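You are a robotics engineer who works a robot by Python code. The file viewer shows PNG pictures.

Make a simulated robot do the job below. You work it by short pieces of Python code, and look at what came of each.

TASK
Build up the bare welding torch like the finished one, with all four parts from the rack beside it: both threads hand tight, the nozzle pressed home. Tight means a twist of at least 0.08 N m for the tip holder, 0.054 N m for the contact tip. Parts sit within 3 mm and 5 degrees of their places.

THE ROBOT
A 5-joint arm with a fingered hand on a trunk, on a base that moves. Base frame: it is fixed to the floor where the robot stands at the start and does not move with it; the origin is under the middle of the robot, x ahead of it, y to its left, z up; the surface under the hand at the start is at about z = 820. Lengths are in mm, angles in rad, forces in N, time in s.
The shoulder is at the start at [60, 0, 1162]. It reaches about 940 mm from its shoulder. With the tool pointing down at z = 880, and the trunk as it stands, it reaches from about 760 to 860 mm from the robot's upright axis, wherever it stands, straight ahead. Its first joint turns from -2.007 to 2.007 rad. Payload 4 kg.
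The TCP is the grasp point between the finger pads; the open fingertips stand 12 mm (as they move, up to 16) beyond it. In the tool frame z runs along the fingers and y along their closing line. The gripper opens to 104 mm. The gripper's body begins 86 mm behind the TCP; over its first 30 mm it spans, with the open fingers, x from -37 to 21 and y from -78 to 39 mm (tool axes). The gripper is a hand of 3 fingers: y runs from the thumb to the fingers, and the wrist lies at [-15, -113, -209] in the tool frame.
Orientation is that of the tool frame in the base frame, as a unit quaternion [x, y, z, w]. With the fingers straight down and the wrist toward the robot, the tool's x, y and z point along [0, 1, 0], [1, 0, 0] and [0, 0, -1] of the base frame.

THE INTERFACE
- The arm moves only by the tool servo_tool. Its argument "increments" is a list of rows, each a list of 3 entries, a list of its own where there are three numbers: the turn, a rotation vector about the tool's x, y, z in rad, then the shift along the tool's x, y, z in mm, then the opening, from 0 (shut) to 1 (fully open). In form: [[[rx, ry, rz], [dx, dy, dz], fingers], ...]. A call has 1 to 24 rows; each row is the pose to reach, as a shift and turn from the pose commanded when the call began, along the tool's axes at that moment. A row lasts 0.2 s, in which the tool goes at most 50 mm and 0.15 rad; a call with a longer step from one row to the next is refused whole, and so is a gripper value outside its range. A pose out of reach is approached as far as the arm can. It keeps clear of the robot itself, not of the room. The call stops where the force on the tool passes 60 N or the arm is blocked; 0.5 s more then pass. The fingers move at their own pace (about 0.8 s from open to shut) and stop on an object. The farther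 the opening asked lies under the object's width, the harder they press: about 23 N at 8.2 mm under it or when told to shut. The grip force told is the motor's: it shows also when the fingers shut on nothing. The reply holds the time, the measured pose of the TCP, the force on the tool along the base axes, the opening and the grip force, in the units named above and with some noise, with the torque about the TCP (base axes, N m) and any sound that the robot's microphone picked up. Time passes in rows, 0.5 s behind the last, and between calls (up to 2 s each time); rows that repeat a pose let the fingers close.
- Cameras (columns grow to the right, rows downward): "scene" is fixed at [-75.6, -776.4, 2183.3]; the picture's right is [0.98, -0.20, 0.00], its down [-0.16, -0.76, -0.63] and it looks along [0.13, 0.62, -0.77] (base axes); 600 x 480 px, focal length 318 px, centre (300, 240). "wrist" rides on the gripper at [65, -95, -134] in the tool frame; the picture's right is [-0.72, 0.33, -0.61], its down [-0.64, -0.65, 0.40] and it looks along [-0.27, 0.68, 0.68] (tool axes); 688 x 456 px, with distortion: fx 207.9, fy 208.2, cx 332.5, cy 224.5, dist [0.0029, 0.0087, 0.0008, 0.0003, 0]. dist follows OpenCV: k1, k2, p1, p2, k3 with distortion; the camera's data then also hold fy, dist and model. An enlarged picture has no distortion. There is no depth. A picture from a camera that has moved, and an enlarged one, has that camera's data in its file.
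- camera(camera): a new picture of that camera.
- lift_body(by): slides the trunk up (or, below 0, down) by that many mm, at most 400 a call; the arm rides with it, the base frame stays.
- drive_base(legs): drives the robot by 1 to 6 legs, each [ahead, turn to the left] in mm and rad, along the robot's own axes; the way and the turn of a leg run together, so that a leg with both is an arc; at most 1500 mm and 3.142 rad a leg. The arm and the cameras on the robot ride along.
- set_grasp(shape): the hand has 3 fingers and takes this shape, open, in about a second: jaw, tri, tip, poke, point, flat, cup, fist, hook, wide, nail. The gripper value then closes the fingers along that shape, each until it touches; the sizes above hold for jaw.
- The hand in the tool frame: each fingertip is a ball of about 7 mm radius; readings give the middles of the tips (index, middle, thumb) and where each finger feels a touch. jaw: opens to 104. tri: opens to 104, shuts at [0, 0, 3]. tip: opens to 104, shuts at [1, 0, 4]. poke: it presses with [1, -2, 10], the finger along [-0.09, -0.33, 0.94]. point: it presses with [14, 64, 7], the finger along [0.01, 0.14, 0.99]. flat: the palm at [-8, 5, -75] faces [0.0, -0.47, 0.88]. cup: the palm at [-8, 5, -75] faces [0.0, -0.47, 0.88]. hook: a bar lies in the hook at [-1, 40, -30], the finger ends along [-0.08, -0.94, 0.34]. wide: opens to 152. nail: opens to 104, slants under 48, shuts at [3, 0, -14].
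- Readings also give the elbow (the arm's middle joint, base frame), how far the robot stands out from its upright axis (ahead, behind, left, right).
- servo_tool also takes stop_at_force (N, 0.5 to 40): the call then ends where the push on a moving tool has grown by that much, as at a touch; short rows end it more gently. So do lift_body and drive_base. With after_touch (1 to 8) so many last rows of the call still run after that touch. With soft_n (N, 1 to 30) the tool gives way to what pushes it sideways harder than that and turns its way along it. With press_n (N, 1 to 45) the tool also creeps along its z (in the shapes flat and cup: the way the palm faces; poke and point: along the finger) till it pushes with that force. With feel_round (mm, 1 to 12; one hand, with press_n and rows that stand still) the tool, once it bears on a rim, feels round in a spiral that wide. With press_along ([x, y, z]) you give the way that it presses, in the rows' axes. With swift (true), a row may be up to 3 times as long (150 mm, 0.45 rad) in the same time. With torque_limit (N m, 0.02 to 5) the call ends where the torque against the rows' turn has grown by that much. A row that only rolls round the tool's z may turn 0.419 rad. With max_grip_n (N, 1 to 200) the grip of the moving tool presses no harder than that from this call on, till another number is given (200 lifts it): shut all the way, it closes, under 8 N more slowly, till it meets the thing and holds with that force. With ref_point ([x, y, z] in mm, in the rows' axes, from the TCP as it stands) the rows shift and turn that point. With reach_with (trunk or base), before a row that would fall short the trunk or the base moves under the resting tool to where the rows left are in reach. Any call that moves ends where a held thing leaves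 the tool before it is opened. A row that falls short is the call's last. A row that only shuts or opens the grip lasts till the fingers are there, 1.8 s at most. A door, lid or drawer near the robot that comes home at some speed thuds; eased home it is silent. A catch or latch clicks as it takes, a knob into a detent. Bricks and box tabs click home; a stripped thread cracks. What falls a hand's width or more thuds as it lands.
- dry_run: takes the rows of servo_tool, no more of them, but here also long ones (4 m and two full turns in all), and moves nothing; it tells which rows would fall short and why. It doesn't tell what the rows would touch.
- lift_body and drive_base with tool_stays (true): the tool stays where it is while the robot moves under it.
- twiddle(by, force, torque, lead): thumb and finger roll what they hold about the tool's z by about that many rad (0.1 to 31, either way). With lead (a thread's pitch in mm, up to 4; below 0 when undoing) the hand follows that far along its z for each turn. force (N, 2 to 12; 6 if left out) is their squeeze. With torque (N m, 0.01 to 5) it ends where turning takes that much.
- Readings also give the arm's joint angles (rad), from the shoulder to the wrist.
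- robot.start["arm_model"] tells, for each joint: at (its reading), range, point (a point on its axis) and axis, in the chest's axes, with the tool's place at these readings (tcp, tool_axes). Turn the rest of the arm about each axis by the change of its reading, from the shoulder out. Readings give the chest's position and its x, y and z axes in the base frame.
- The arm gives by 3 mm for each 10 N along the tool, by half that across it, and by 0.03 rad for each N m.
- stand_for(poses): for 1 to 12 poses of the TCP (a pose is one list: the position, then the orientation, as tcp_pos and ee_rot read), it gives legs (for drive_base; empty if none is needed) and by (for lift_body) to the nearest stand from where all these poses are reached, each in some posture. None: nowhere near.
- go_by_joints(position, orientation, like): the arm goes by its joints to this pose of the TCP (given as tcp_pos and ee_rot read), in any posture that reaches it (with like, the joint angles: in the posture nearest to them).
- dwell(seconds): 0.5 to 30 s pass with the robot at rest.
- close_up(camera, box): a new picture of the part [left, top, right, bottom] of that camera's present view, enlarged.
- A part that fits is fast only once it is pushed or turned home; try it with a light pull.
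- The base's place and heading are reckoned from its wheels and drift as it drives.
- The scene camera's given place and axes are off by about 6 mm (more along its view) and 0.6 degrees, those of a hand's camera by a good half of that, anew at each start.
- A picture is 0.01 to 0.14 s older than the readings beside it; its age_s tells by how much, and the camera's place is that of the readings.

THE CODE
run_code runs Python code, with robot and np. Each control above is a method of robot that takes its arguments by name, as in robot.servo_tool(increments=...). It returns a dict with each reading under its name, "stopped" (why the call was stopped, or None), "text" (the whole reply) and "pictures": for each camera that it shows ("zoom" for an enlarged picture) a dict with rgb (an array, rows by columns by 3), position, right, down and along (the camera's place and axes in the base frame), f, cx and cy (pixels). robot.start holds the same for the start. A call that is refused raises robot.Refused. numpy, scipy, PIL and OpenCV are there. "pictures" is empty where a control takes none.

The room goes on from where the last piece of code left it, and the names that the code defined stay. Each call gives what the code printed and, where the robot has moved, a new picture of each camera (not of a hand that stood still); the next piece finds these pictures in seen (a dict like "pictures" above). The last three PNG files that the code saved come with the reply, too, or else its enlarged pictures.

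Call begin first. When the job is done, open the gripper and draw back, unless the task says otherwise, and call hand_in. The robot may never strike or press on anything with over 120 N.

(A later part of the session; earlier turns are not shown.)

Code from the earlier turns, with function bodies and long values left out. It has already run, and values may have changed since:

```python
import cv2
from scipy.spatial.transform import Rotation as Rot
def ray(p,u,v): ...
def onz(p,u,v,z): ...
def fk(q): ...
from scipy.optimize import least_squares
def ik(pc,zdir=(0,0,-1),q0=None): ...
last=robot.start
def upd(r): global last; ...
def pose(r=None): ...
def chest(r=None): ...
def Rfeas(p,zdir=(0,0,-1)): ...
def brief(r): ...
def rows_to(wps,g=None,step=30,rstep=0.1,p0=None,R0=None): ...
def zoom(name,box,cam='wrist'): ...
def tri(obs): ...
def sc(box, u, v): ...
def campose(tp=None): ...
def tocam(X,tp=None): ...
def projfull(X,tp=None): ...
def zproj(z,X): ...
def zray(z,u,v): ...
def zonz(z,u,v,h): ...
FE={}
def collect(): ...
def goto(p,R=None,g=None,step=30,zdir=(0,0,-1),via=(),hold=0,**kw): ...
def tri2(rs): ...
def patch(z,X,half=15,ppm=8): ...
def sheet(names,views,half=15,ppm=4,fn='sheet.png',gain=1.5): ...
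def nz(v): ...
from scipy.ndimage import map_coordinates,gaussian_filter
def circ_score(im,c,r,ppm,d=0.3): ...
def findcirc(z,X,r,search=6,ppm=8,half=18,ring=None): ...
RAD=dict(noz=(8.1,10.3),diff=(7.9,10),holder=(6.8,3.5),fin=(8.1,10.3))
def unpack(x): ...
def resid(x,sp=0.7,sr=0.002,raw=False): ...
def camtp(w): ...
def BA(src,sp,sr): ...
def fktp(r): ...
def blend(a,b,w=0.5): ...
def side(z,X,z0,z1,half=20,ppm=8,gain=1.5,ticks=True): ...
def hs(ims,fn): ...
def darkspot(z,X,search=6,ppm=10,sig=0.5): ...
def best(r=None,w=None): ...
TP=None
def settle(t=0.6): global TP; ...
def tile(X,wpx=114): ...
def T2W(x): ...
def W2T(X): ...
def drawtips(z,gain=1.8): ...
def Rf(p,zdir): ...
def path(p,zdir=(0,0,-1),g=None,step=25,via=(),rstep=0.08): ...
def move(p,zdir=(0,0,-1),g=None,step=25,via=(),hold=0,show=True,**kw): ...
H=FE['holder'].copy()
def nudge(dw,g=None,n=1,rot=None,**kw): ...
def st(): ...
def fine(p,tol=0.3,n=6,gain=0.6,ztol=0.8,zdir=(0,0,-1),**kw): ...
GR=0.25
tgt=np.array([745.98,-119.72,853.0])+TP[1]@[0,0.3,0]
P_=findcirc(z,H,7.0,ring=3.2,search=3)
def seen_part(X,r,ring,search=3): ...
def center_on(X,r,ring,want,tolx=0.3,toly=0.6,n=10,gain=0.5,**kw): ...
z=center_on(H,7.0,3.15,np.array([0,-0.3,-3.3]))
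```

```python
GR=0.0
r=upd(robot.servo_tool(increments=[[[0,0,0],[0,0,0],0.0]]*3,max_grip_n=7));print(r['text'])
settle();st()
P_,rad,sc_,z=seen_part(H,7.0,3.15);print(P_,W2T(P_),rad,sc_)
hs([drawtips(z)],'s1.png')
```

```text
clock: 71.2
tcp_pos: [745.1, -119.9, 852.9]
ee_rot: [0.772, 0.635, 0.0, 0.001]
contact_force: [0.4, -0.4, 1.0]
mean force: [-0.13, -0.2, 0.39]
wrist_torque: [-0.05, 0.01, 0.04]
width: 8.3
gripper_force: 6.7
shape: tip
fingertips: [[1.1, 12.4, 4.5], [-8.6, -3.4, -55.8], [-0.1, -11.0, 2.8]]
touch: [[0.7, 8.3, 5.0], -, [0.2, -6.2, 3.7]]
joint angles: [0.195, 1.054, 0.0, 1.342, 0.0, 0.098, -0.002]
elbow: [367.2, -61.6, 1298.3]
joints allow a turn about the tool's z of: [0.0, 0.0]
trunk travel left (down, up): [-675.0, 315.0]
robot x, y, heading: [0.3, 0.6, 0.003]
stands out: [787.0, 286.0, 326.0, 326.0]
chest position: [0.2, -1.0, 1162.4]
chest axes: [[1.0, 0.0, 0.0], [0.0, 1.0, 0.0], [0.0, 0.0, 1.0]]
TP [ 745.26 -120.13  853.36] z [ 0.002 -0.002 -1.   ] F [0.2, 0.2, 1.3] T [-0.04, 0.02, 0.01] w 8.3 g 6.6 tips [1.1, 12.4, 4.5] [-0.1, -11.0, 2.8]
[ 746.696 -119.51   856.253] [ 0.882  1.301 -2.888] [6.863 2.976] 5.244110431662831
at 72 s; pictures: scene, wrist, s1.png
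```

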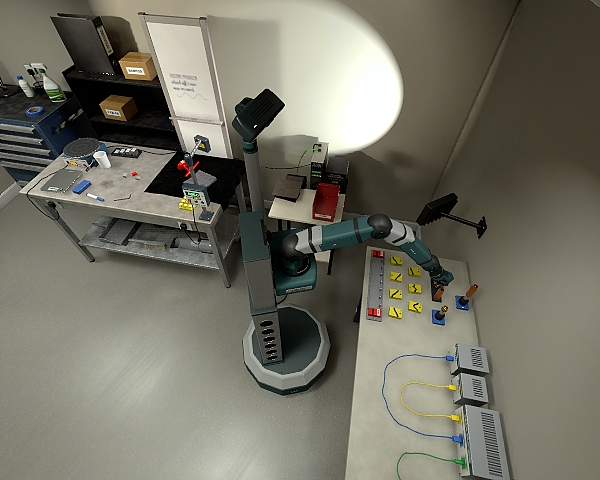

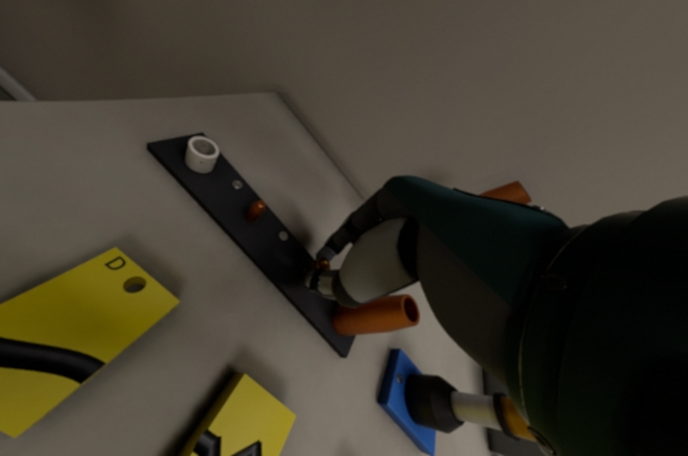

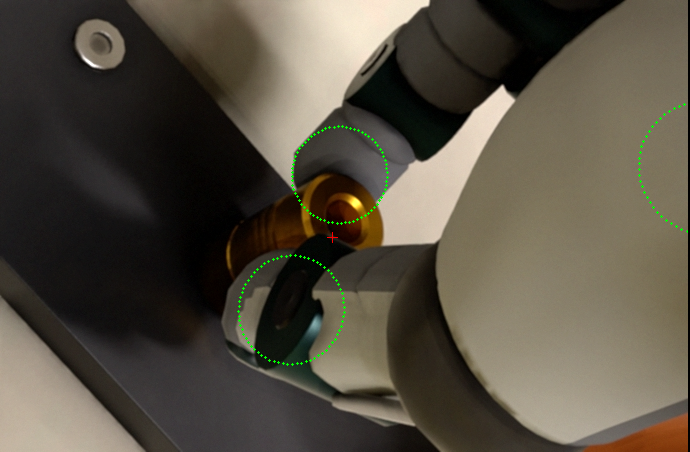

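```python
TP_graspH=TP
nudge(np.array([0,0,24.]),n=6,stop_at_force=6);st();print(last.get('touch'))
z=tile(T2W([0,0,10]),80);ims=[drawtips(z,2.2)]
def szoom(X,half=20):
    s=robot.start['pictures']['scene'];d=np.array(X)-s['position'];u=s['cx']+s['f']*(d@s['right'])/(d@s['along']);v=s['cy']+s['f']*(d@s['down'])/(d@s['along'])
    return robot.close_up(camera='scene',box=[float(u-half*1.25),float(v-half),float(u+half*1.25),float(v+half)])['pictures']['zoom']
ims.append(szoom(T2W([0,0,10]),14)['rgb'])
hs(ims,'s1.png')
```

```text
TP [ 745.95 -120.68  876.88] z [ 0.002 -0.002 -1.   ] F [-0.6, -0.7, -1.8] T [-0.01, -0.01, 0.02] w 9.9 g 6.7 tips [1.1, 12.4, 4.5] [1.5, -10.8, 3.2]
[[0.7, 7.5, 4.7], None, [0.5, -6.0, 4.0]]
at 74 s; pictures: scene, wrist, s1.png
```

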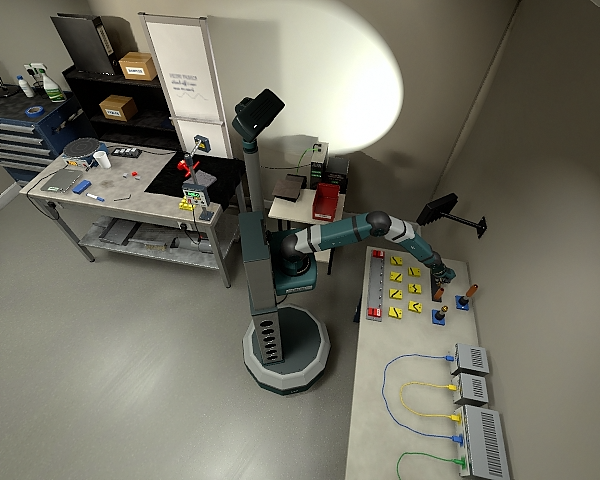

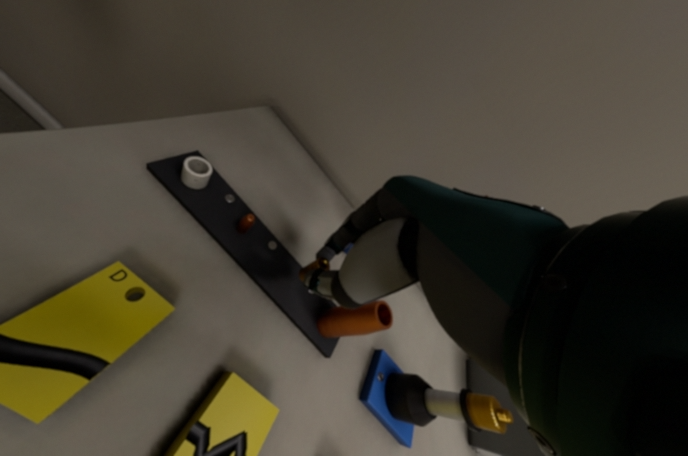

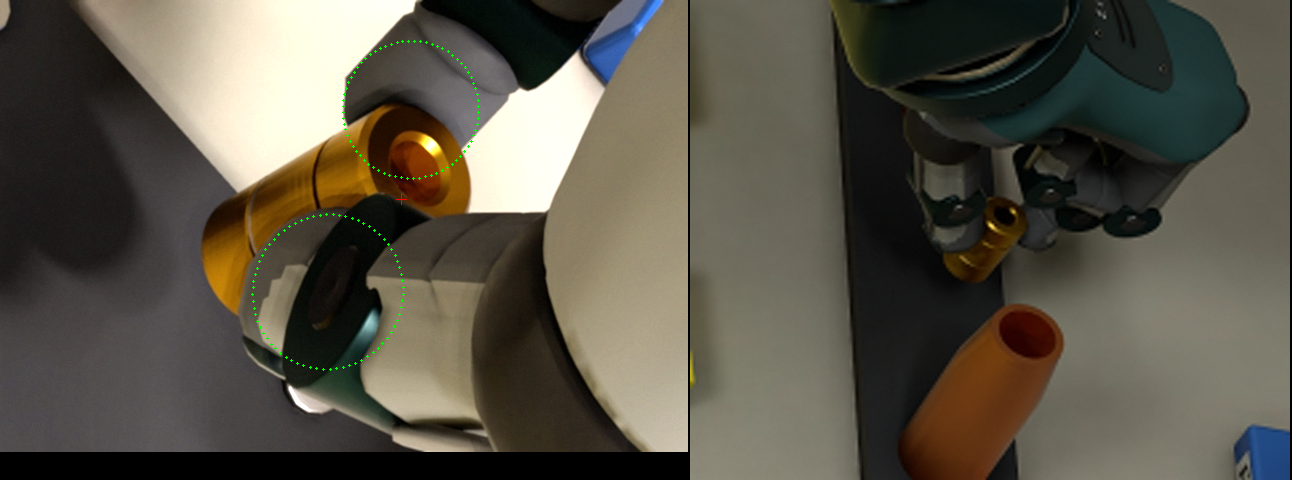

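```python
B_=FE['bare'].copy()
move([B_[0],B_[1],985],via=[(746,-120.5,960),(730,-155,985)],step=15);st();print(last.get('touch'))
# scene camera calibration from known points
S0=robot.start['pictures']['scene']
SC=dict(o=np.array(S0['position']),C=np.array([S0['right'],S0['down'],S0['along']]).T)
def sproj(z,X):
    c=(np.asarray(X,float)-SC['o'])@SC['C'];return np.stack([z['f']*c[...,0]/c[...,2]+z['cx'],z['f']*c[...,1]/c[...,2]+z['cy']],-1)
def anyproj(z,X): return zproj(z,X) if 'tcp' in z else sproj(z,X)
def patch(z,X,half=15,ppm=8):
    n=int(2*half*ppm);g=(np.arange(n)-(n-1)/2)/ppm
    P=np.zeros((n,n,3));P[...,0]=X[0]-g[:,None];P[...,1]=X[1]-g[None,:];P[...,2]=X[2]
    uv=anyproj(z,P).astype(np.float32)
    return cv2.remap(z['rgb'],uv[...,0]-0.5,uv[...,1]-0.5,cv2.INTER_CUBIC)
so=[];ims=[]
for n in ['r1','r2','b2','f2','noz','diff','fin']:
    z=szoom(FE[n],20);rr=RAD.get(n,(4.1,None))
    if n=='diff':rr=(7.5,10.1)
    P_,rad,sc_=findcirc(z,FE[n],rr[0],ring=rr[1],search=18,half=32,ppm=5);print(n,P_-FE[n],rad,sc_)
    so.append((n,z,sproj(z,P_)));ims.append(patch(z,P_,16,5))
hs(ims,'s1.png')
```

```text
at [ 680.82 -266.13  985.84] err [-0.56 -0.08  0.84] z [ 0.  0. -1.] F [0.1, 0.7, 1.0] w 10.1 g 6.9
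TP [ 680.82 -266.13  985.84] z [ 0.  0. -1.] F [0.1, 0.7, 1.0] T [0.01, 0.01, 0.02] w 10.1 g 6.9 tips [1.1, 12.4, 4.5] [1.3, -11.6, 3.1]
[[0.7, 6.6, 4.8], None, [1.1, -6.2, 3.4]]
r1 [14.326 16.281  0.   ] [4.059] 2.518916710661149
r2 [-2.421 -2.082  0.   ] [4.051] 4.880356636333236
b2 [-4.272 -1.501  0.   ] [4.053] 6.747588389401767
f2 [-4.313 -1.887  0.   ] [4.113] 6.659078976843689
noz [-2.568 -1.253  0.   ] [ 8.14  10.386] 3.939096542726279
diff [ 6.961 -9.114  0.   ] [7.705 9.627] 2.924916544513959
fin [-3.697 -2.887  0.   ] [ 7.944 10.125] 5.9190738726798875
at 79 s; pictures: scene, wrist, s1.png
```

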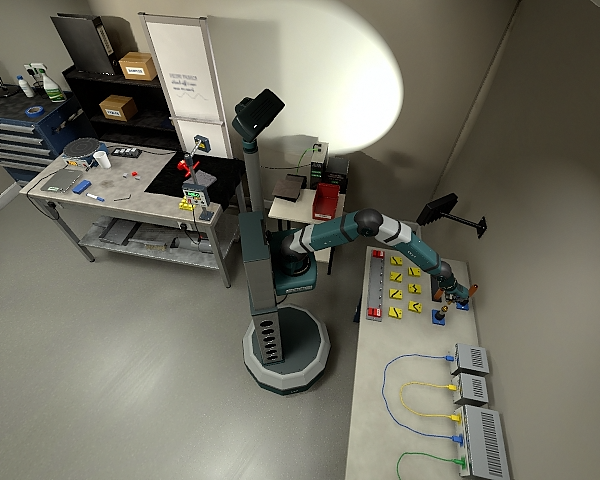

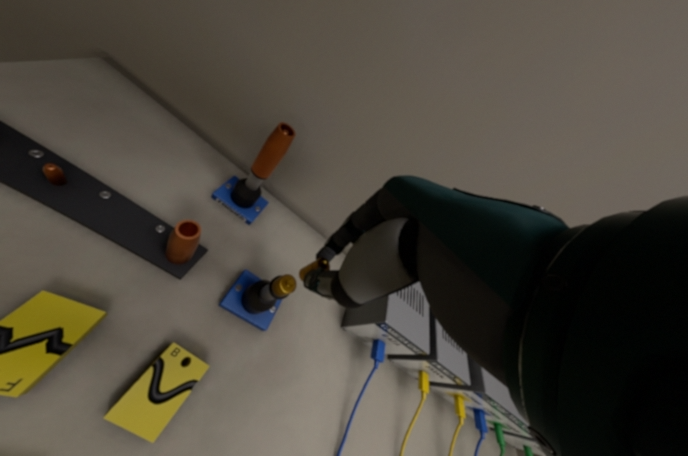

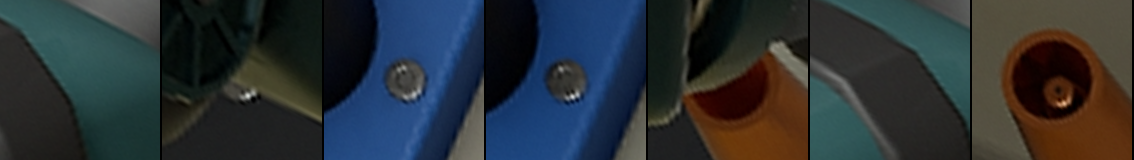

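```python
z=szoom(B_,14);P_,rad,sc_=findcirc(z,B_+[-4,-2,0],3.0,search=2.5,half=14,ppm=8);print(P_-B_,rad,sc_)
so2=[s for s in so if s[0] in('f2','fin','noz')]+[('bare',z,sproj(z,P_))]
SC0=dict(o=SC['o'].copy(),C=SC['C'].copy())
def sres(x):
    SC['o']=SC0['o']+x[:3];SC['C']=Rot.from_rotvec(x[3:]).as_matrix()@SC0['C']
    return np.r_[np.ravel([(sproj(z,FE[n])-uv)/z['f']*1500/(0.1 if n=='bare' else 0.5) for n,z,uv in so2]),x[:3]/6,x[3:]/0.01]
s_=least_squares(sres,np.zeros(6),x_scale=[1,1,1,.001,.001,.001]);print(s_.x,sres(s_.x))
def rings(top,ax,prof,n=72):
    ax=nz(ax);a=nz(np.cross(ax,[1,0.1,0]));b=np.cross(ax,a);t=np.linspace(0,2*np.pi,n,endpoint=False)
    return [np.array(top)+ax*h+r*(np.cos(t)[:,None]*a+np.sin(t)[:,None]*b) for h,r in prof]
def overlay(z,ringsets,gain=2.0,up=1):
    im=np.clip(z['rgb']*gain,0,255).astype(np.uint8).copy()
    if up!=1: im=cv2.resize(im,None,fx=up,fy=up,interpolation=cv2.INTER_CUBIC)
    cols=[(0,255,0),(255,0,255),(0,255,255)]
    for i,rs in enumerate(ringsets):
        for R_ in rs:
            for u,v in anyproj(z,R_)*up:
                if 0<=u<im.shape[1] and 0<=v<im.shape[0]: im[int(v):int(v)+2,int(u):int(u)+2]=cols[i%3]
    return im
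PH=[(0,3.15),(0.6,7),(28,7)]
NECK=rings(B_,(0,0,-1),[(0,3),(7.5,10),(24,10)])
zw=tile(T2W([0,0,25]),90);zs=szoom(T2W([0,0,25]),13)
M=rings(T2W([0.9,0.9,-2.9]),TP[1]@[0,0,1],PH)
hs([overlay(zw,[M,NECK]),overlay(zs,[M,NECK],1.5)],'s1.png')
```

```text
[-2.829  0.178  0.   ] [3.046] 4.310949614240341
[-3.918 -9.114  0.89  -0.002 -0.008  0.012] [-0.27  -0.468  0.459 -1.099  0.028 -0.684 -0.047  0.447 -0.653 -1.519  0.148 -0.222 -0.78   1.244]
at 79 s; pictures: s1.png
```

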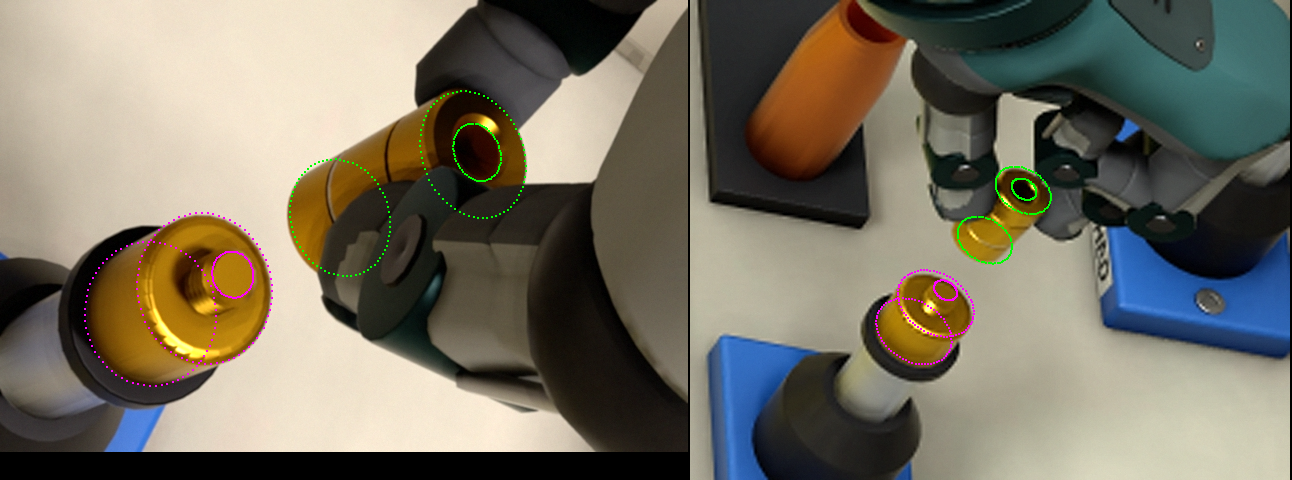

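```python
def crop(z,X,half,up):
    u,v=anyproj(z,X);u0=int(max(0,u-half));v0=int(max(0,v-half))
    d=dict(z);d['rgb']=cv2.resize(z['rgb'][v0:v0+2*half,u0:u0+2*half],None,fx=up,fy=up,interpolation=cv2.INTER_CUBIC)
    d['f']=z['f']*up;d['cx']=(z['cx']-u0)*up;d['cy']=(z['cy']-v0)*up;return d
def sparse(M,k=3): return [m[::k] for m in M]
zs2=crop(zs,T2W([0,0,30]),130,3);zw2=crop(zw,T2W([0,0,11]),150,2.6)
hs([overlay(zw2,[sparse(M),sparse(NECK)]),overlay(zs2,[sparse(M),sparse(NECK)],1.2)],'s1.png')
```

```text
at 79 s; pictures: s1.png
```

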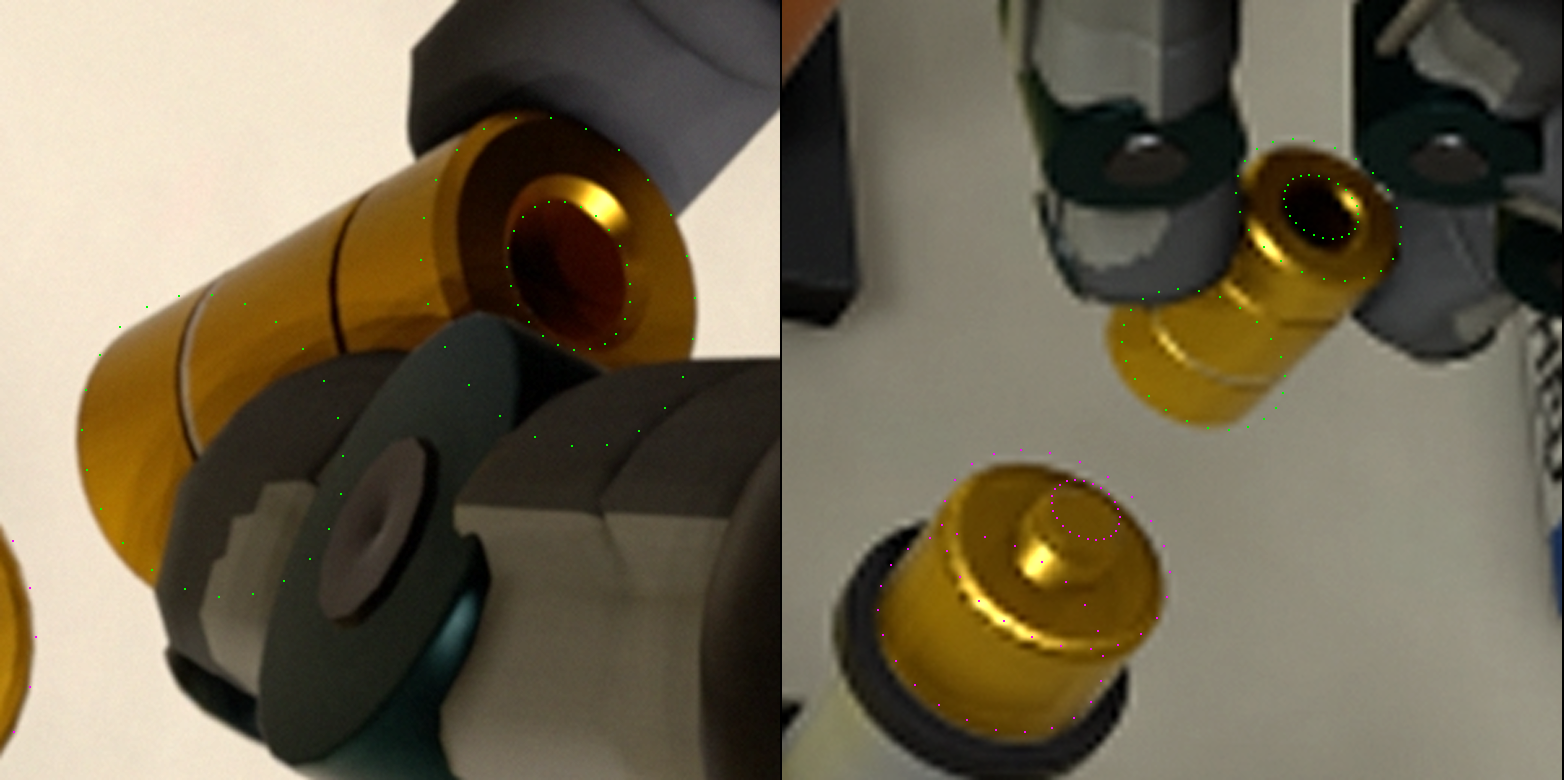

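```python
def hulld(z,M,pts):
    P=np.vstack([anyproj(z,m) for m in M]);h=cv2.convexHull(P.astype(np.float32),returnPoints=False).ravel();Hh=P[h]
    A=Hh;Bq=np.roll(Hh,-1,0);E=Bq-A;N=np.stack([E[:,1],-E[:,0]],1);N/=np.linalg.norm(N,axis=1)[:,None]+1e-12
    c=Hh.mean(0);N*=np.sign(((A-c)*N).sum(1))[:,None]
    D=((np.array(pts,float)[:,None,:]-A[None])*N[None]).sum(-1);i=D.argmax(1)
    return D.max(1),N[i]
def snap(z,M,pts,rng=6):
    d,N=hulld(z,M,pts);im=gaussian_filter(z['rgb'].astype(float),(1.5,1.5,0));out=[]
    t=np.arange(-rng,rng+.01,.25)
    for p,n in zip(np.array(pts,float),N):
        q=p+t[:,None]*n;v=np.stack([map_coordinates(im[...,k],[q[:,1]-.5,q[:,0]-.5],order=1) for k in range(3)],1)
        g=np.linalg.norm(np.gradient(v,axis=0),axis=1);out.append(q[gaussian_filter(g,2).argmax()])
    return np.array(out)
def mmpp(z,X):
    o=campose(z['tcp'])[0] if 'tcp' in z else SC['o'];C=campose(z['tcp'])[1] if 'tcp' in z else SC['C']
    return ((X-o)@C)[2]/z['f']
# neck outline in the scene view -> image offset
PN=[(7,9.2),(7.8,10),(24,10)]
nk=np.array([(945,505),(975,474),(1020,464),(1070,473),(1130,515),(1160,565),(1158,610),(1140,645),(1110,690),(905,562),(925,530)])-[782,0]
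MN=rings(B_,(0,0,-1),PN);nk=snap(zs2,MN,nk)
s_=least_squares(lambda x:hulld(zs2,MN,nk-x)[0],[0.,0],diff_step=None,loss='soft_l1');print('scene off px',s_.x,s_.fun.round(1),mmpp(zs2,B_))
off=s_.x;k_=mmpp(zs2,B_);SC['o']=SC['o']-SC['C']@np.r_[off*k_,0]
PHs=[(0,6.3),(0.7,7),(27.5,7),(28,6.5)]
def model(x,prof,tp=None):
    tp=tp or TP
    return rings(tp[0]+tp[1]@x[:3],tp[1]@np.array([x[3],x[4],1]),prof,144)
x0=np.array([0.9,1.1,-2.9,0,-0.04])
pw=snap(zw2,model(x0,PHs),[(150,311),(200,285),(250,258),(300,229),(370,189),(420,160),(100,352),(80,400),(77,440),(85,490),(110,545),(145,582),(696,300),(694,340),(688,245),(665,200),(620,150),(560,116)])
ps=snap(zs2,model(x0,PHs),np.array([(1106,340),(1115,375),(1150,410),(1200,429),(1235,424),(1260,400),(1300,360),(1335,326),(1300,146),(1270,152),(1335,155),(1399,230),(1390,265)])-[782,0])
def fitpose(data,prof,x0,sig=(2,2,0.5,.2,.2)):
    def f(x):return np.r_[np.concatenate([hulld(z,model(x,prof),p)[0]*mmpp(z,TP[0])/s for z,p,s in data]),(x-x0)/np.array(sig)]
    s=least_squares(f,x0,loss='soft_l1',diff_step=None,x_scale=[1,1,1,.03,.03]);return s.x,s.fun
x,f_=fitpose([(zw2,pw,0.1),(zs2,ps,0.25)],PHs,x0);print(x,f_.round(1),'bottom',x[:3]+28*nz([x[3],x[4],1]))
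xH=x
```

```text
scene off px [-3.378 13.047] [-0.6 -0.7  0.4  0.3 -0.1 -0.2 -0.5 -1.2  0.6  0.4 -0.5] 0.09083968881423594
[ 1.126  1.137 -3.61   0.005 -0.071] [-0.  -0.2 -0.3 -0.4 -0.5  0.1 -0.1 -0.  -0.  -0.1 -0.3 -0.5 -0.3 -0.2 -0.3 -0.4 -0.4  0.8 -0.4 -0.5 -0.7 -0.6 -0.4 -0.6 -0.8 -0.1  0.  -0.8 -0.3
  0.1  0.8  0.1  0.  -1.4  0.  -0.2] bottom [ 1.279 -0.845 24.319]
at 79 s; pictures: none, as the robot has not moved
```

```python
def part_state(x,L):
    ax=TP[1]@nz([x[3],x[4],1]);return T2W(x[:3])+L*ax,ax
def zd_for(x):
    R=TP[1];return nz(np.array([0,0,-1.])-x[3]*R[:,0]-x[4]*R[:,1])
def place(x,L,tgt,tol=0.35,ztol=0.8,n=8,gain=0.55,first=1.0,**kw):
    for i in range(n+1):
        b,ax=part_state(x,L);e=np.array(tgt)-b;er=np.array([0,0,-1.])-ax
        print(i,'err',(-e).round(2),'tilt',(-er[:2]).round(4),'F',last['contact_force'])
        if (np.linalg.norm(e[:2])<tol and abs(e[2])<ztol and np.linalg.norm(er)<0.012) or i==n:break
        g=first if i==0 else gain
        er=er*g if np.linalg.norm(er)>0.008 else er*0
        d=e*g-er*(L+x[2])
        nudge(d,rot=er,n=max(1,int(np.linalg.norm(d)/4)+1,int(np.linalg.norm(er)/0.02)),**kw)
place(xH,28,B_+[0,0,3.5])
def look(x,prof,extra=(),zc=22,fn='s1.png',k=2,wide=80):
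    zw=tile(T2W([0,0,zc]),wide);zs=szoom(T2W([0,0,zc]),13)
    zs2=crop(zs,T2W([0,0,zc]),125,3);zw2=crop(zw,T2W([0,0,zc]),226,750/452)
    Ms=[sparse(model(x,prof),2*k)]+[sparse(e,k) for e in extra]
    hs([overlay(zw2,Ms),overlay(zs2,Ms,1.3)],fn);return zw2,zs2
zw2,zs2=look(xH,PHs,[rings(B_,(0,0,-1),[(0,3),(7.8,10),(24,10)])])
```

```text
0 err [-0.8   1.44 25.  ] tilt [-0.062  0.035] F [0.1, 0.7, 1.0]
1 err [-0.5   0.43 -1.44] tilt [-0.001  0.001] F [-0.1, 0.9, -1.8]
2 err [0.13 0.93 0.13] tilt [-0.     0.002] F [0.1, 0.6, -0.2]
3 err [0.13 0.99 0.08] tilt [-0.     0.002] F [1.1, 0.7, -0.2]
4 err [ 0.16 -0.35  0.27] tilt [0.001 0.   ] F [0.6, 0.0, -0.5]
5 err [ 0.34 -0.12  0.96] tilt [-0.     0.001] F [0.6, 0.6, 0.2]
6 err [-0.2   0.39 -0.28] tilt [0.    0.001] F [-0.4, -1.1, -1.0]
7 err [-0.37 -0.35 -0.75] tilt [-0.001 -0.   ] F [0.3, -0.6, -0.5]
8 err [-0.45 -0.89 -0.21] tilt [-0.001  0.001] F [0.5, 0.0, -1.0]
at 88 s; pictures: scene, wrist, s1.png
```

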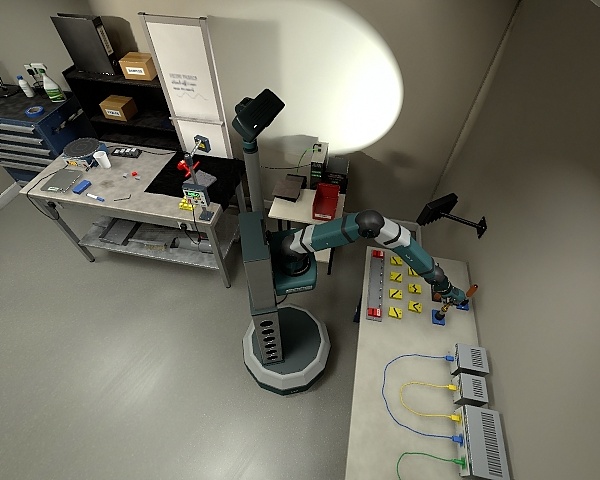

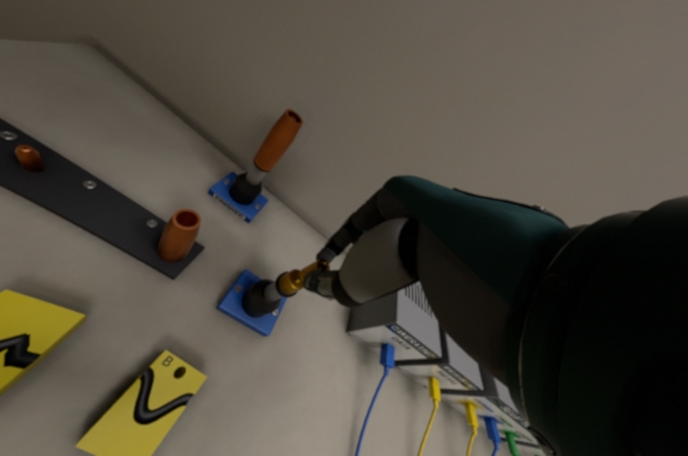

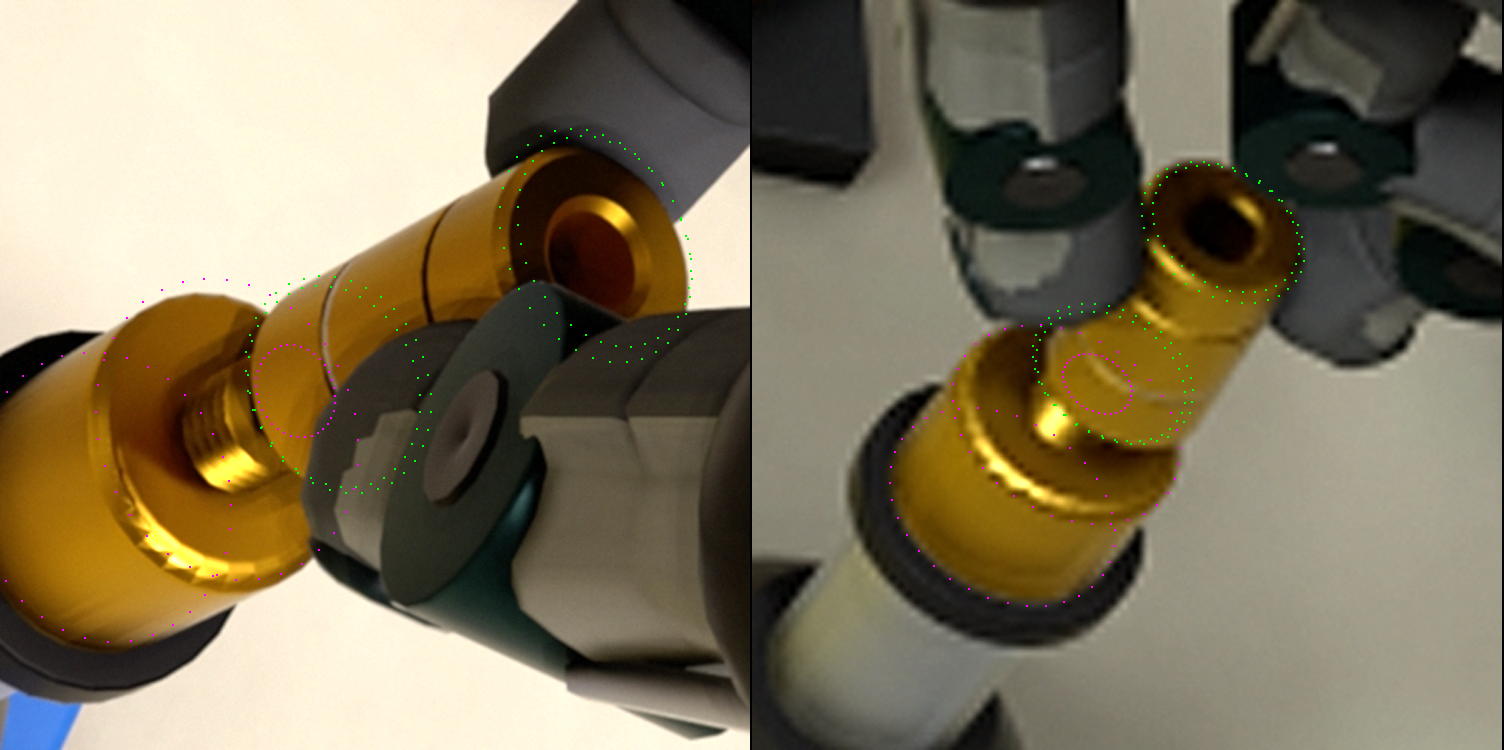

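```python
def is_brass(c): return (c[0]>1.8*c[2]+8)
def is_table(c): return (c.min()>0.62*c.max()) and c.mean()>55
def autoedge(z,M,rng,inside=is_brass,outside=is_table,n=120,pad=None):
    P=np.vstack([anyproj(z,m) for m in M]);Hh=P[cv2.convexHull(P.astype(np.float32),returnPoints=False).ravel()]
    Hc=np.vstack([Hh,Hh[:1]]);L=np.r_[0,np.cumsum(np.linalg.norm(np.diff(Hc,axis=0),axis=1))];s=np.linspace(0,L[-1],n,endpoint=False)
    pts=np.stack([np.interp(s,L,Hc[:,0]),np.interp(s,L,Hc[:,1])],1);d,N=hulld(z,M,pts)
    k=mmpp(z,M[0].mean(0));sg=max(1,0.08/k);im=gaussian_filter(z['rgb'].astype(float),(sg,sg,0));out=[];pad=(0.6 if 'tcp' in z else 0.9)/k
    t=np.arange(-rng/k,rng/k,.5)
    def col(q):return np.stack([map_coordinates(im[...,j],[q[:,1]-.5,q[:,0]-.5],order=1,mode='nearest') for j in range(3)],1)
    for p,nn in zip(pts,N):
        q=p+t[:,None]*nn
        if q.min()<2 or q[:,0].max()>im.shape[1]-2 or q[:,1].max()>im.shape[0]-2:continue
        g=np.linalg.norm(np.gradient(col(q),axis=0),axis=1);i=gaussian_filter(g,2).argmax()
        if i<2 or i>len(t)-3:continue
        a,b=col(np.array([q[i]-pad*nn,q[i]+pad*nn]))
        if inside(a) and outside(b):out.append(q[i])
    return np.array(out).reshape(-1,2)
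def notbrass(c): return not is_brass(c) and c[0]<1.35*c[2]+5
def showfit(items,fn='s1.png'):
    ims=[]
    for z,Ms,ptsl,gain in items:
        im=overlay(z,Ms,gain)
        for pts in ptsl:
            for u,v in pts:cv2.circle(im,(int(u),int(v)),2,(0,80,255),-1)
        ims.append(im)
    hs(ims,fn)
def refit(zw2,zs2,x,prof,inside=is_brass,sig=(1.5,1.5,0.5,.1,.1),rng=1.6,ow=is_table,os_=is_table):
    x0=x.copy()
    for it in range(3):
        pw=autoedge(zw2,model(x,prof),rng if it==0 else 0.8,inside,ow);ps=autoedge(zs2,model(x,prof),rng if it==0 else 1.0,inside,os_)
        data=[(z,p,s) for z,p,s in[(zw2,pw,0.1),(zs2,ps,0.25)] if len(p)]
        x,f_=fitpose(data,prof,x0,sig)
    print('x',x,len(pw),len(ps),'res',np.median(np.abs(f_)).round(2));return x,pw,ps
def fitneck(zw2,zs2,prof=PN,X=None):
    X=(B_ if X is None else X).copy();X0=X.copy()
    for it in range(2):
        M=rings(X,(0,0,-1),prof,144);pw=autoedge(zw2,M,1.4);ps=autoedge(zs2,M,1.4)
        def f(x):
            M=rings(x,(0,0,-1),prof,144)
            return np.r_[np.concatenate([hulld(z,M,p)[0]*mmpp(z,X0)/s for z,p,s in[(zw2,pw,0.1),(zs2,ps,0.25)] if len(p)]),(x-X0)/[1,1,0.4]]
        X=least_squares(f,X,loss='soft_l1').x
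    print('neck',X,X-X0,len(pw),len(ps));return X,pw,ps
x,pw,ps=refit(zw2,zs2,xH,PHs);Xn,nw,ns=fitneck(zw2,zs2)
print(part_state(x,28),last['fingertips'],last['touch'])
showfit([(zw2,[sparse(model(x,PHs),4),sparse(rings(Xn,(0,0,-1),PN),2)],[pw,nw],2),(zs2,[sparse(model(x,PHs),4),sparse(rings(Xn,(0,0,-1),PN),2)],[ps,ns],1.3)])
```

```text
x [ 0.776  0.039 -3.047 -0.021 -0.003] 34 33 res 0.33
neck [ 680.899 -266.25   931.523] [-0.488 -0.193 -1.5  ] 28 25
(array([ 681.255, -268.279,  935.751]), array([ 0.05 , -0.051, -0.997])) [[0.3, 10.5, 4.5], [-9.1, -2.8, -58.8], [0.5, -12.1, 2.6]] [[1.4, 7.5, 4.9], None, [0.0, -8.0, 4.3]]
at 88 s; pictures: s1.png
```

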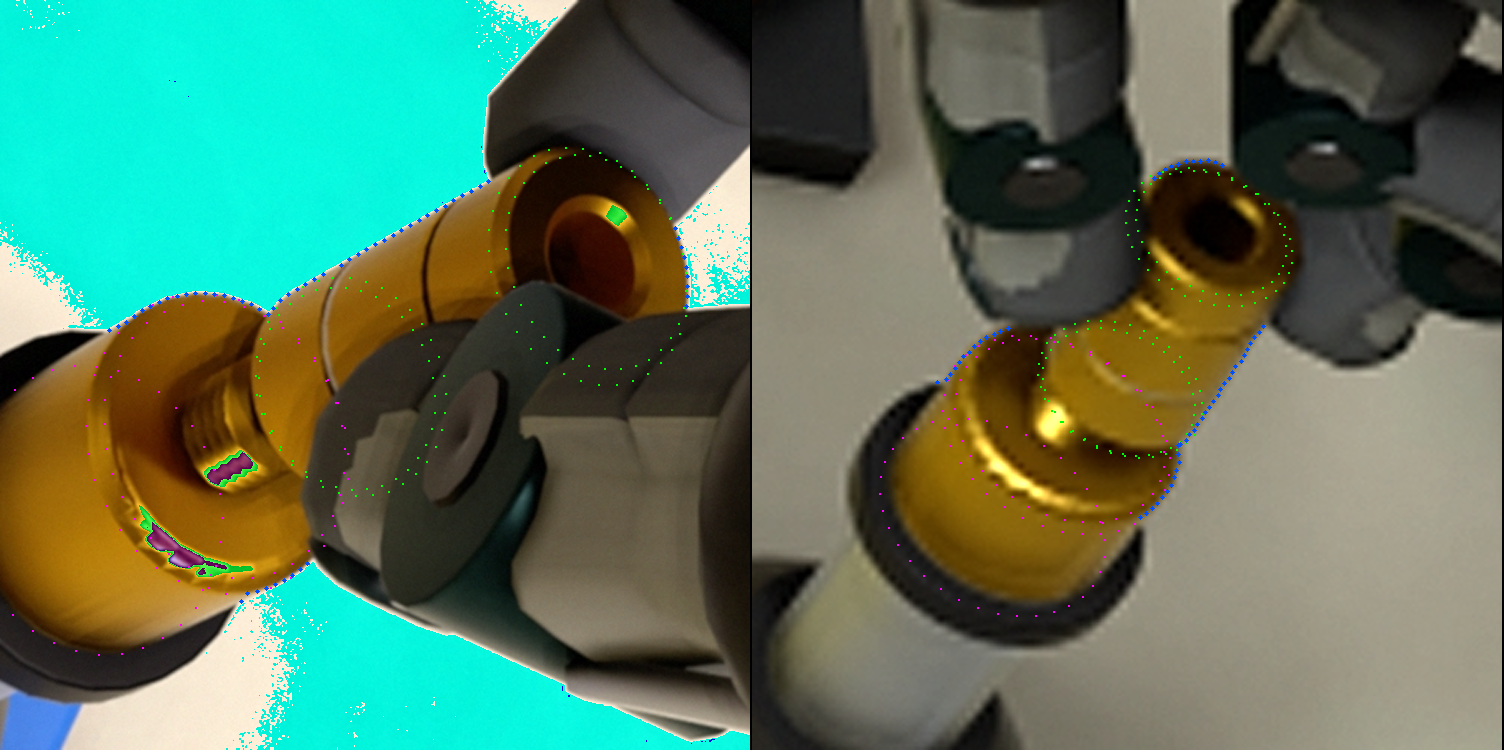

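```python
def overlay(z,ringsets,gain=2.0,up=1):
    im=np.clip(z['rgb'].astype(float)*gain,0,255).astype(np.uint8).copy()
    cols=[(0,255,0),(255,0,255),(0,255,255)]
    for i,rs in enumerate(ringsets):
        for R_ in rs:
            for u,v in anyproj(z,R_)-0.5:
                if 0<=u<im.shape[1] and 0<=v<im.shape[0]: im[int(v):int(v)+2,int(u):int(u)+2]=cols[i%3]
    return im
def nothumb(z,pts):
    if not len(pts):return pts
    t=np.array(last['fingertips'][2]);keep=np.ones(len(pts),bool)
    for d in ([0,0,0],[0,-2,-8],[0,-6,-16],[0,-10,-24]):
        X=T2W(t+d);keep&=np.linalg.norm(pts-anyproj(z,X),axis=1)*mmpp(z,X)>(11 if 'tcp' in z else 10.5)
    return pts[keep]
def refit(zw2,zs2,x,prof,inside=is_brass,sig=(1.5,1.5,0.6,.1,.1),rng=1.6,out=notbrass):
    x0=x.copy()
    for it in range(3):
        pw=nothumb(zw2,autoedge(zw2,model(x,prof),rng if it==0 else 0.8,inside,out));ps=nothumb(zs2,autoedge(zs2,model(x,prof),rng if it==0 else 1.0,inside,out))
        data=[(z,p,s) for z,p,s in[(zw2,pw,0.1),(zs2,ps,0.25)] if len(p)]
        x,f_=fitpose(data,prof,x0,sig)
    print('x',x,len(pw),len(ps),'res',np.median(np.abs(f_)).round(2));return x,pw,ps
PHs=[(0,6.2),(0.7,6.9),(27.5,6.9),(28,6.4)];PN=[(7,8.9),(7.9,9.8),(24,9.8)]
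def fitneck(zw2,zs2,prof=None,X=None):
    prof=prof or PN
    X=(B_ if X is None else X).copy();X0=X.copy()
    for it in range(2):
        M=rings(X,(0,0,-1),prof,144);pw=nothumb(zw2,autoedge(zw2,M,1.4,is_brass,notbrass));ps=nothumb(zs2,autoedge(zs2,M,1.4,is_brass,notbrass))
        def f(x):
            M=rings(x,(0,0,-1),prof,144)
            return np.r_[np.concatenate([hulld(z,M,p)[0]*mmpp(z,X0)/s for z,p,s in[(zw2,pw,0.1),(zs2,ps,0.25)] if len(p)]),(x-X0)/[1,1,0.4]]
        X=least_squares(f,X,loss='soft_l1').x
    print('neck',X,X-X0,len(pw),len(ps));return X,pw,ps
x,pw,ps=refit(zw2,zs2,xH,PHs);Xn,nw,ns=fitneck(zw2,zs2)
print(part_state(x,28))
showfit([(zw2,[sparse(model(x,PHs),4),sparse(rings(Xn,(0,0,-1),PN),2)],[pw,nw],1.8),(zs2,[sparse(model(x,PHs),4),sparse(rings(Xn,(0,0,-1),PN),2)],[ps,ns],1.3)])
```

```text
x [ 0.56   0.632 -2.631 -0.01  -0.024] 50 39 res 0.26
neck [ 680.88  -266.181  933.149] [-0.508 -0.124  0.126] 46 82
(array([ 681.322, -268.22 ,  935.339]), array([ 0.035, -0.032, -0.999]))
at 88 s; pictures: s1.png
```

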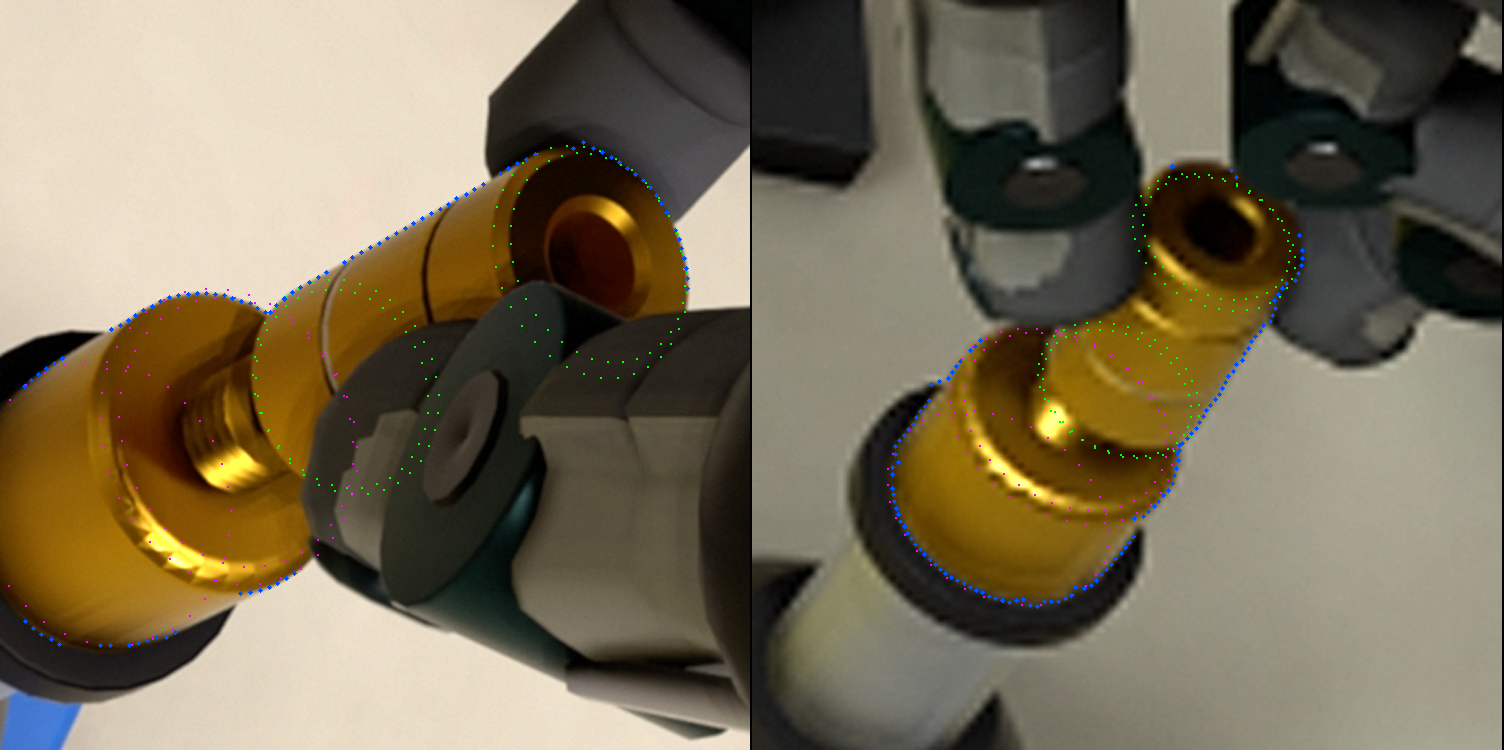

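```python
REG={'r1':(4.1,None),'r2':(4.1,None),'r3':(4.1,None),'b1':(4.1,None),'f1':(4.1,None),'f2':(4.1,None),'noz':(8.1,10.45),'fin':(8.15,10.5),'diff':(7.53,10.1)}
def register(verbose=True):
    global TP
    obs=[]
    for n,rr in REG.items():
        z=tile(FE[n],114)
        if z is None: continue
        u,v=zproj(z,FE[n])
        if not(40<u<648 and 40<v<412):continue
        P_,rad,sc_=findcirc(z,FE[n],rr[0],ring=rr[1],search=2.5,half=14)
        if sc_>5.3 and abs(rad[0]-rr[0])<0.25: obs.append((n,z,zproj(z,P_)))
    p0,R0=TP
    def f(x):
        tp=(p0+x[:3],Rot.from_rotvec(x[3:]).as_matrix()@R0);o=[]
        for n,z,uv in obs:
            c=tocam(FE[n],tp);o.append((z['f']*c[:2]/c[2]+[z['cx'],z['cy']]-uv)/z['f']*c[2]*c[2]/np.linalg.norm(c)/0.08)
        return np.r_[np.ravel(o),x[:3]/0.5,x[3:]/0.0012]
    s=least_squares(f,np.zeros(6),loss='soft_l1',x_scale=[1,1,1,.002,.002,.002])
    TP=(p0+s.x[:3],Rot.from_rotvec(s.x[3:]).as_matrix()@R0)
    if verbose:print('reg',[o[0] for o in obs],s.x[:3],s.x[3:]*1000,'res',np.abs(s.fun[:-6]).max().round(1) if obs else None)
register()
zw2['tcp']=TP
x,pw,ps=refit(zw2,zs2,xH,PHs);Xn,nw,ns=fitneck(zw2,zs2)
print(part_state(x,28))
showfit([(zw2,[sparse(model(x,PHs),4),sparse(rings(Xn,(0,0,-1),PN),2)],[pw,nw],1.8),(zs2,[sparse(model(x,PHs),4),sparse(rings(Xn,(0,0,-1),PN),2)],[ps,ns],1.3)])
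```

```text
reg ['r1', 'r2', 'r3', 'b1', 'f1', 'f2', 'noz'] [0.449 0.187 0.596] [-0.237 -0.796 -0.296] res 0.7
x [ 0.671  0.439 -2.851 -0.012 -0.02 ] 50 59 res 0.43
neck [ 681.374 -265.945  932.724] [-0.013  0.112 -0.3  ] 47 83
(array([ 681.719, -267.945,  936.148]), array([ 0.038, -0.036, -0.999]))
at 88 s; pictures: s1.png
```

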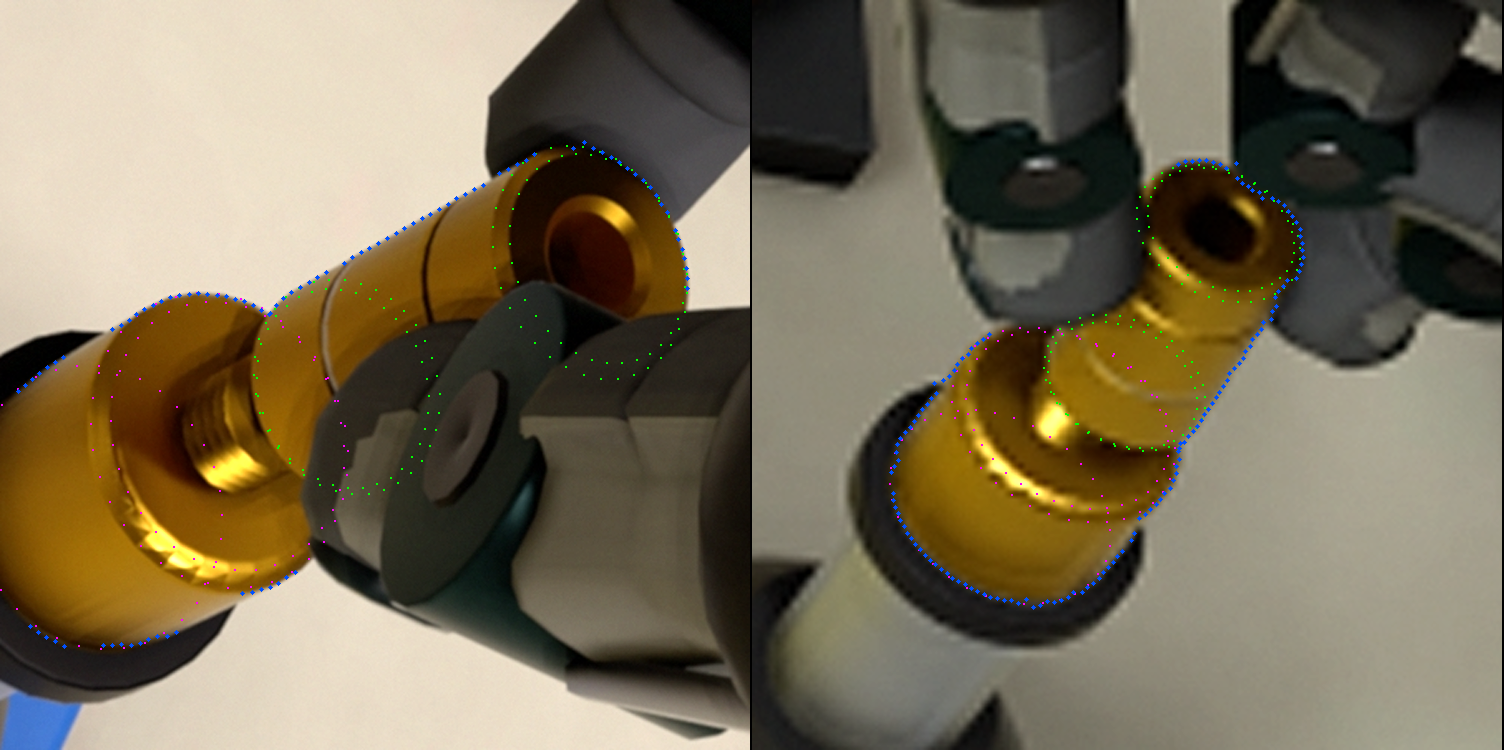

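```python
def measure(x,prof,L,inside=is_brass,zc=22,wide=80,draw=True,out=notbrass,extra=()):
    global zw2,zs2
    register(False)
    zw=tile(T2W([0,0,zc]),wide);zs=szoom(T2W([0,0,zc]),13)
    zs2=crop(zs,T2W([0,0,zc]),125,3);zw2=crop(zw,T2W([0,0,zc]),226,750/452)
    x,pw,ps=refit(zw2,zs2,x,prof,inside,out=out)
    b,ax=part_state(x,L);print('   end',b.round(2),'rel',(b-B_).round(2),'axis',ax.round(3),'tips',last['fingertips'][0],last['fingertips'][2])
    if draw:showfit([(zw2,[sparse(model(x,prof),4)]+list(extra),[pw],1.8),(zs2,[sparse(model(x,prof),4)]+list(extra),[ps],1.3)])
    return x,b,ax
xH=x
b,ax=part_state(xH,28)
er=(np.array([0,0,-1.])-ax)*0.8;nudge(B_+[0,0,3]-b-er*25,rot=er,n=3)
for i in range(6):
    xH,b,ax=measure(xH,PHs,28)
    e=B_+[0,0,2.5]-b
    if np.linalg.norm(e[:2])<0.45:break
    nudge(e*0.6)
```

```text
x [ 0.717  0.4   -2.941 -0.013 -0.022] 49 56 res 0.29
   end [ 681.24 -265.52  935.69] rel [-0.14  0.53  2.67] axis [ 0.002 -0.008 -1.   ] tips [0.3, 10.5, 4.5] [0.5, -12.1, 2.6]
x [ 0.722  0.368 -2.956 -0.013 -0.019] 50 56 res 0.29
   end [ 681.3  -265.56  935.66] rel [-0.09  0.49  2.64] axis [ 0.004 -0.009 -1.   ] tips [0.3, 10.5, 4.5] [0.5, -12.1, 2.6]
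x [ 0.705  0.418 -2.904 -0.013 -0.021] 50 55 res 0.35
   end [ 681.85 -266.2   935.42] rel [ 0.46 -0.14  2.4 ] axis [ 0.003 -0.009 -1.   ] tips [0.3, 10.5, 4.5] [0.5, -12.1, 2.6]
x [ 0.697  0.433 -2.872 -0.014 -0.019] 50 56 res 0.28
   end [ 681.85 -266.26  935.38] rel [ 0.46 -0.2   2.35] axis [ 0.004 -0.011 -1.   ] tips [0.3, 10.5, 4.5] [0.5, -12.1, 2.6]
x [ 0.711  0.399 -2.91  -0.014 -0.019] 49 52 res 0.29
   end [ 680.92 -266.01  935.91] rel [-0.46  0.04  2.89] axis [ 0.004 -0.011 -1.   ] tips [0.3, 10.5, 4.5] [0.5, -12.1, 2.6]
x [ 0.727  0.394 -2.931 -0.015 -0.018] 49 55 res 0.35
   end [ 680.92 -266.03  935.82] rel [-0.46  0.03  2.8 ] axis [ 0.005 -0.012 -1.   ] tips [0.3, 10.5, 4.5] [0.5, -12.1, 2.6]
at 97 s; pictures: scene, wrist, s1.png
```

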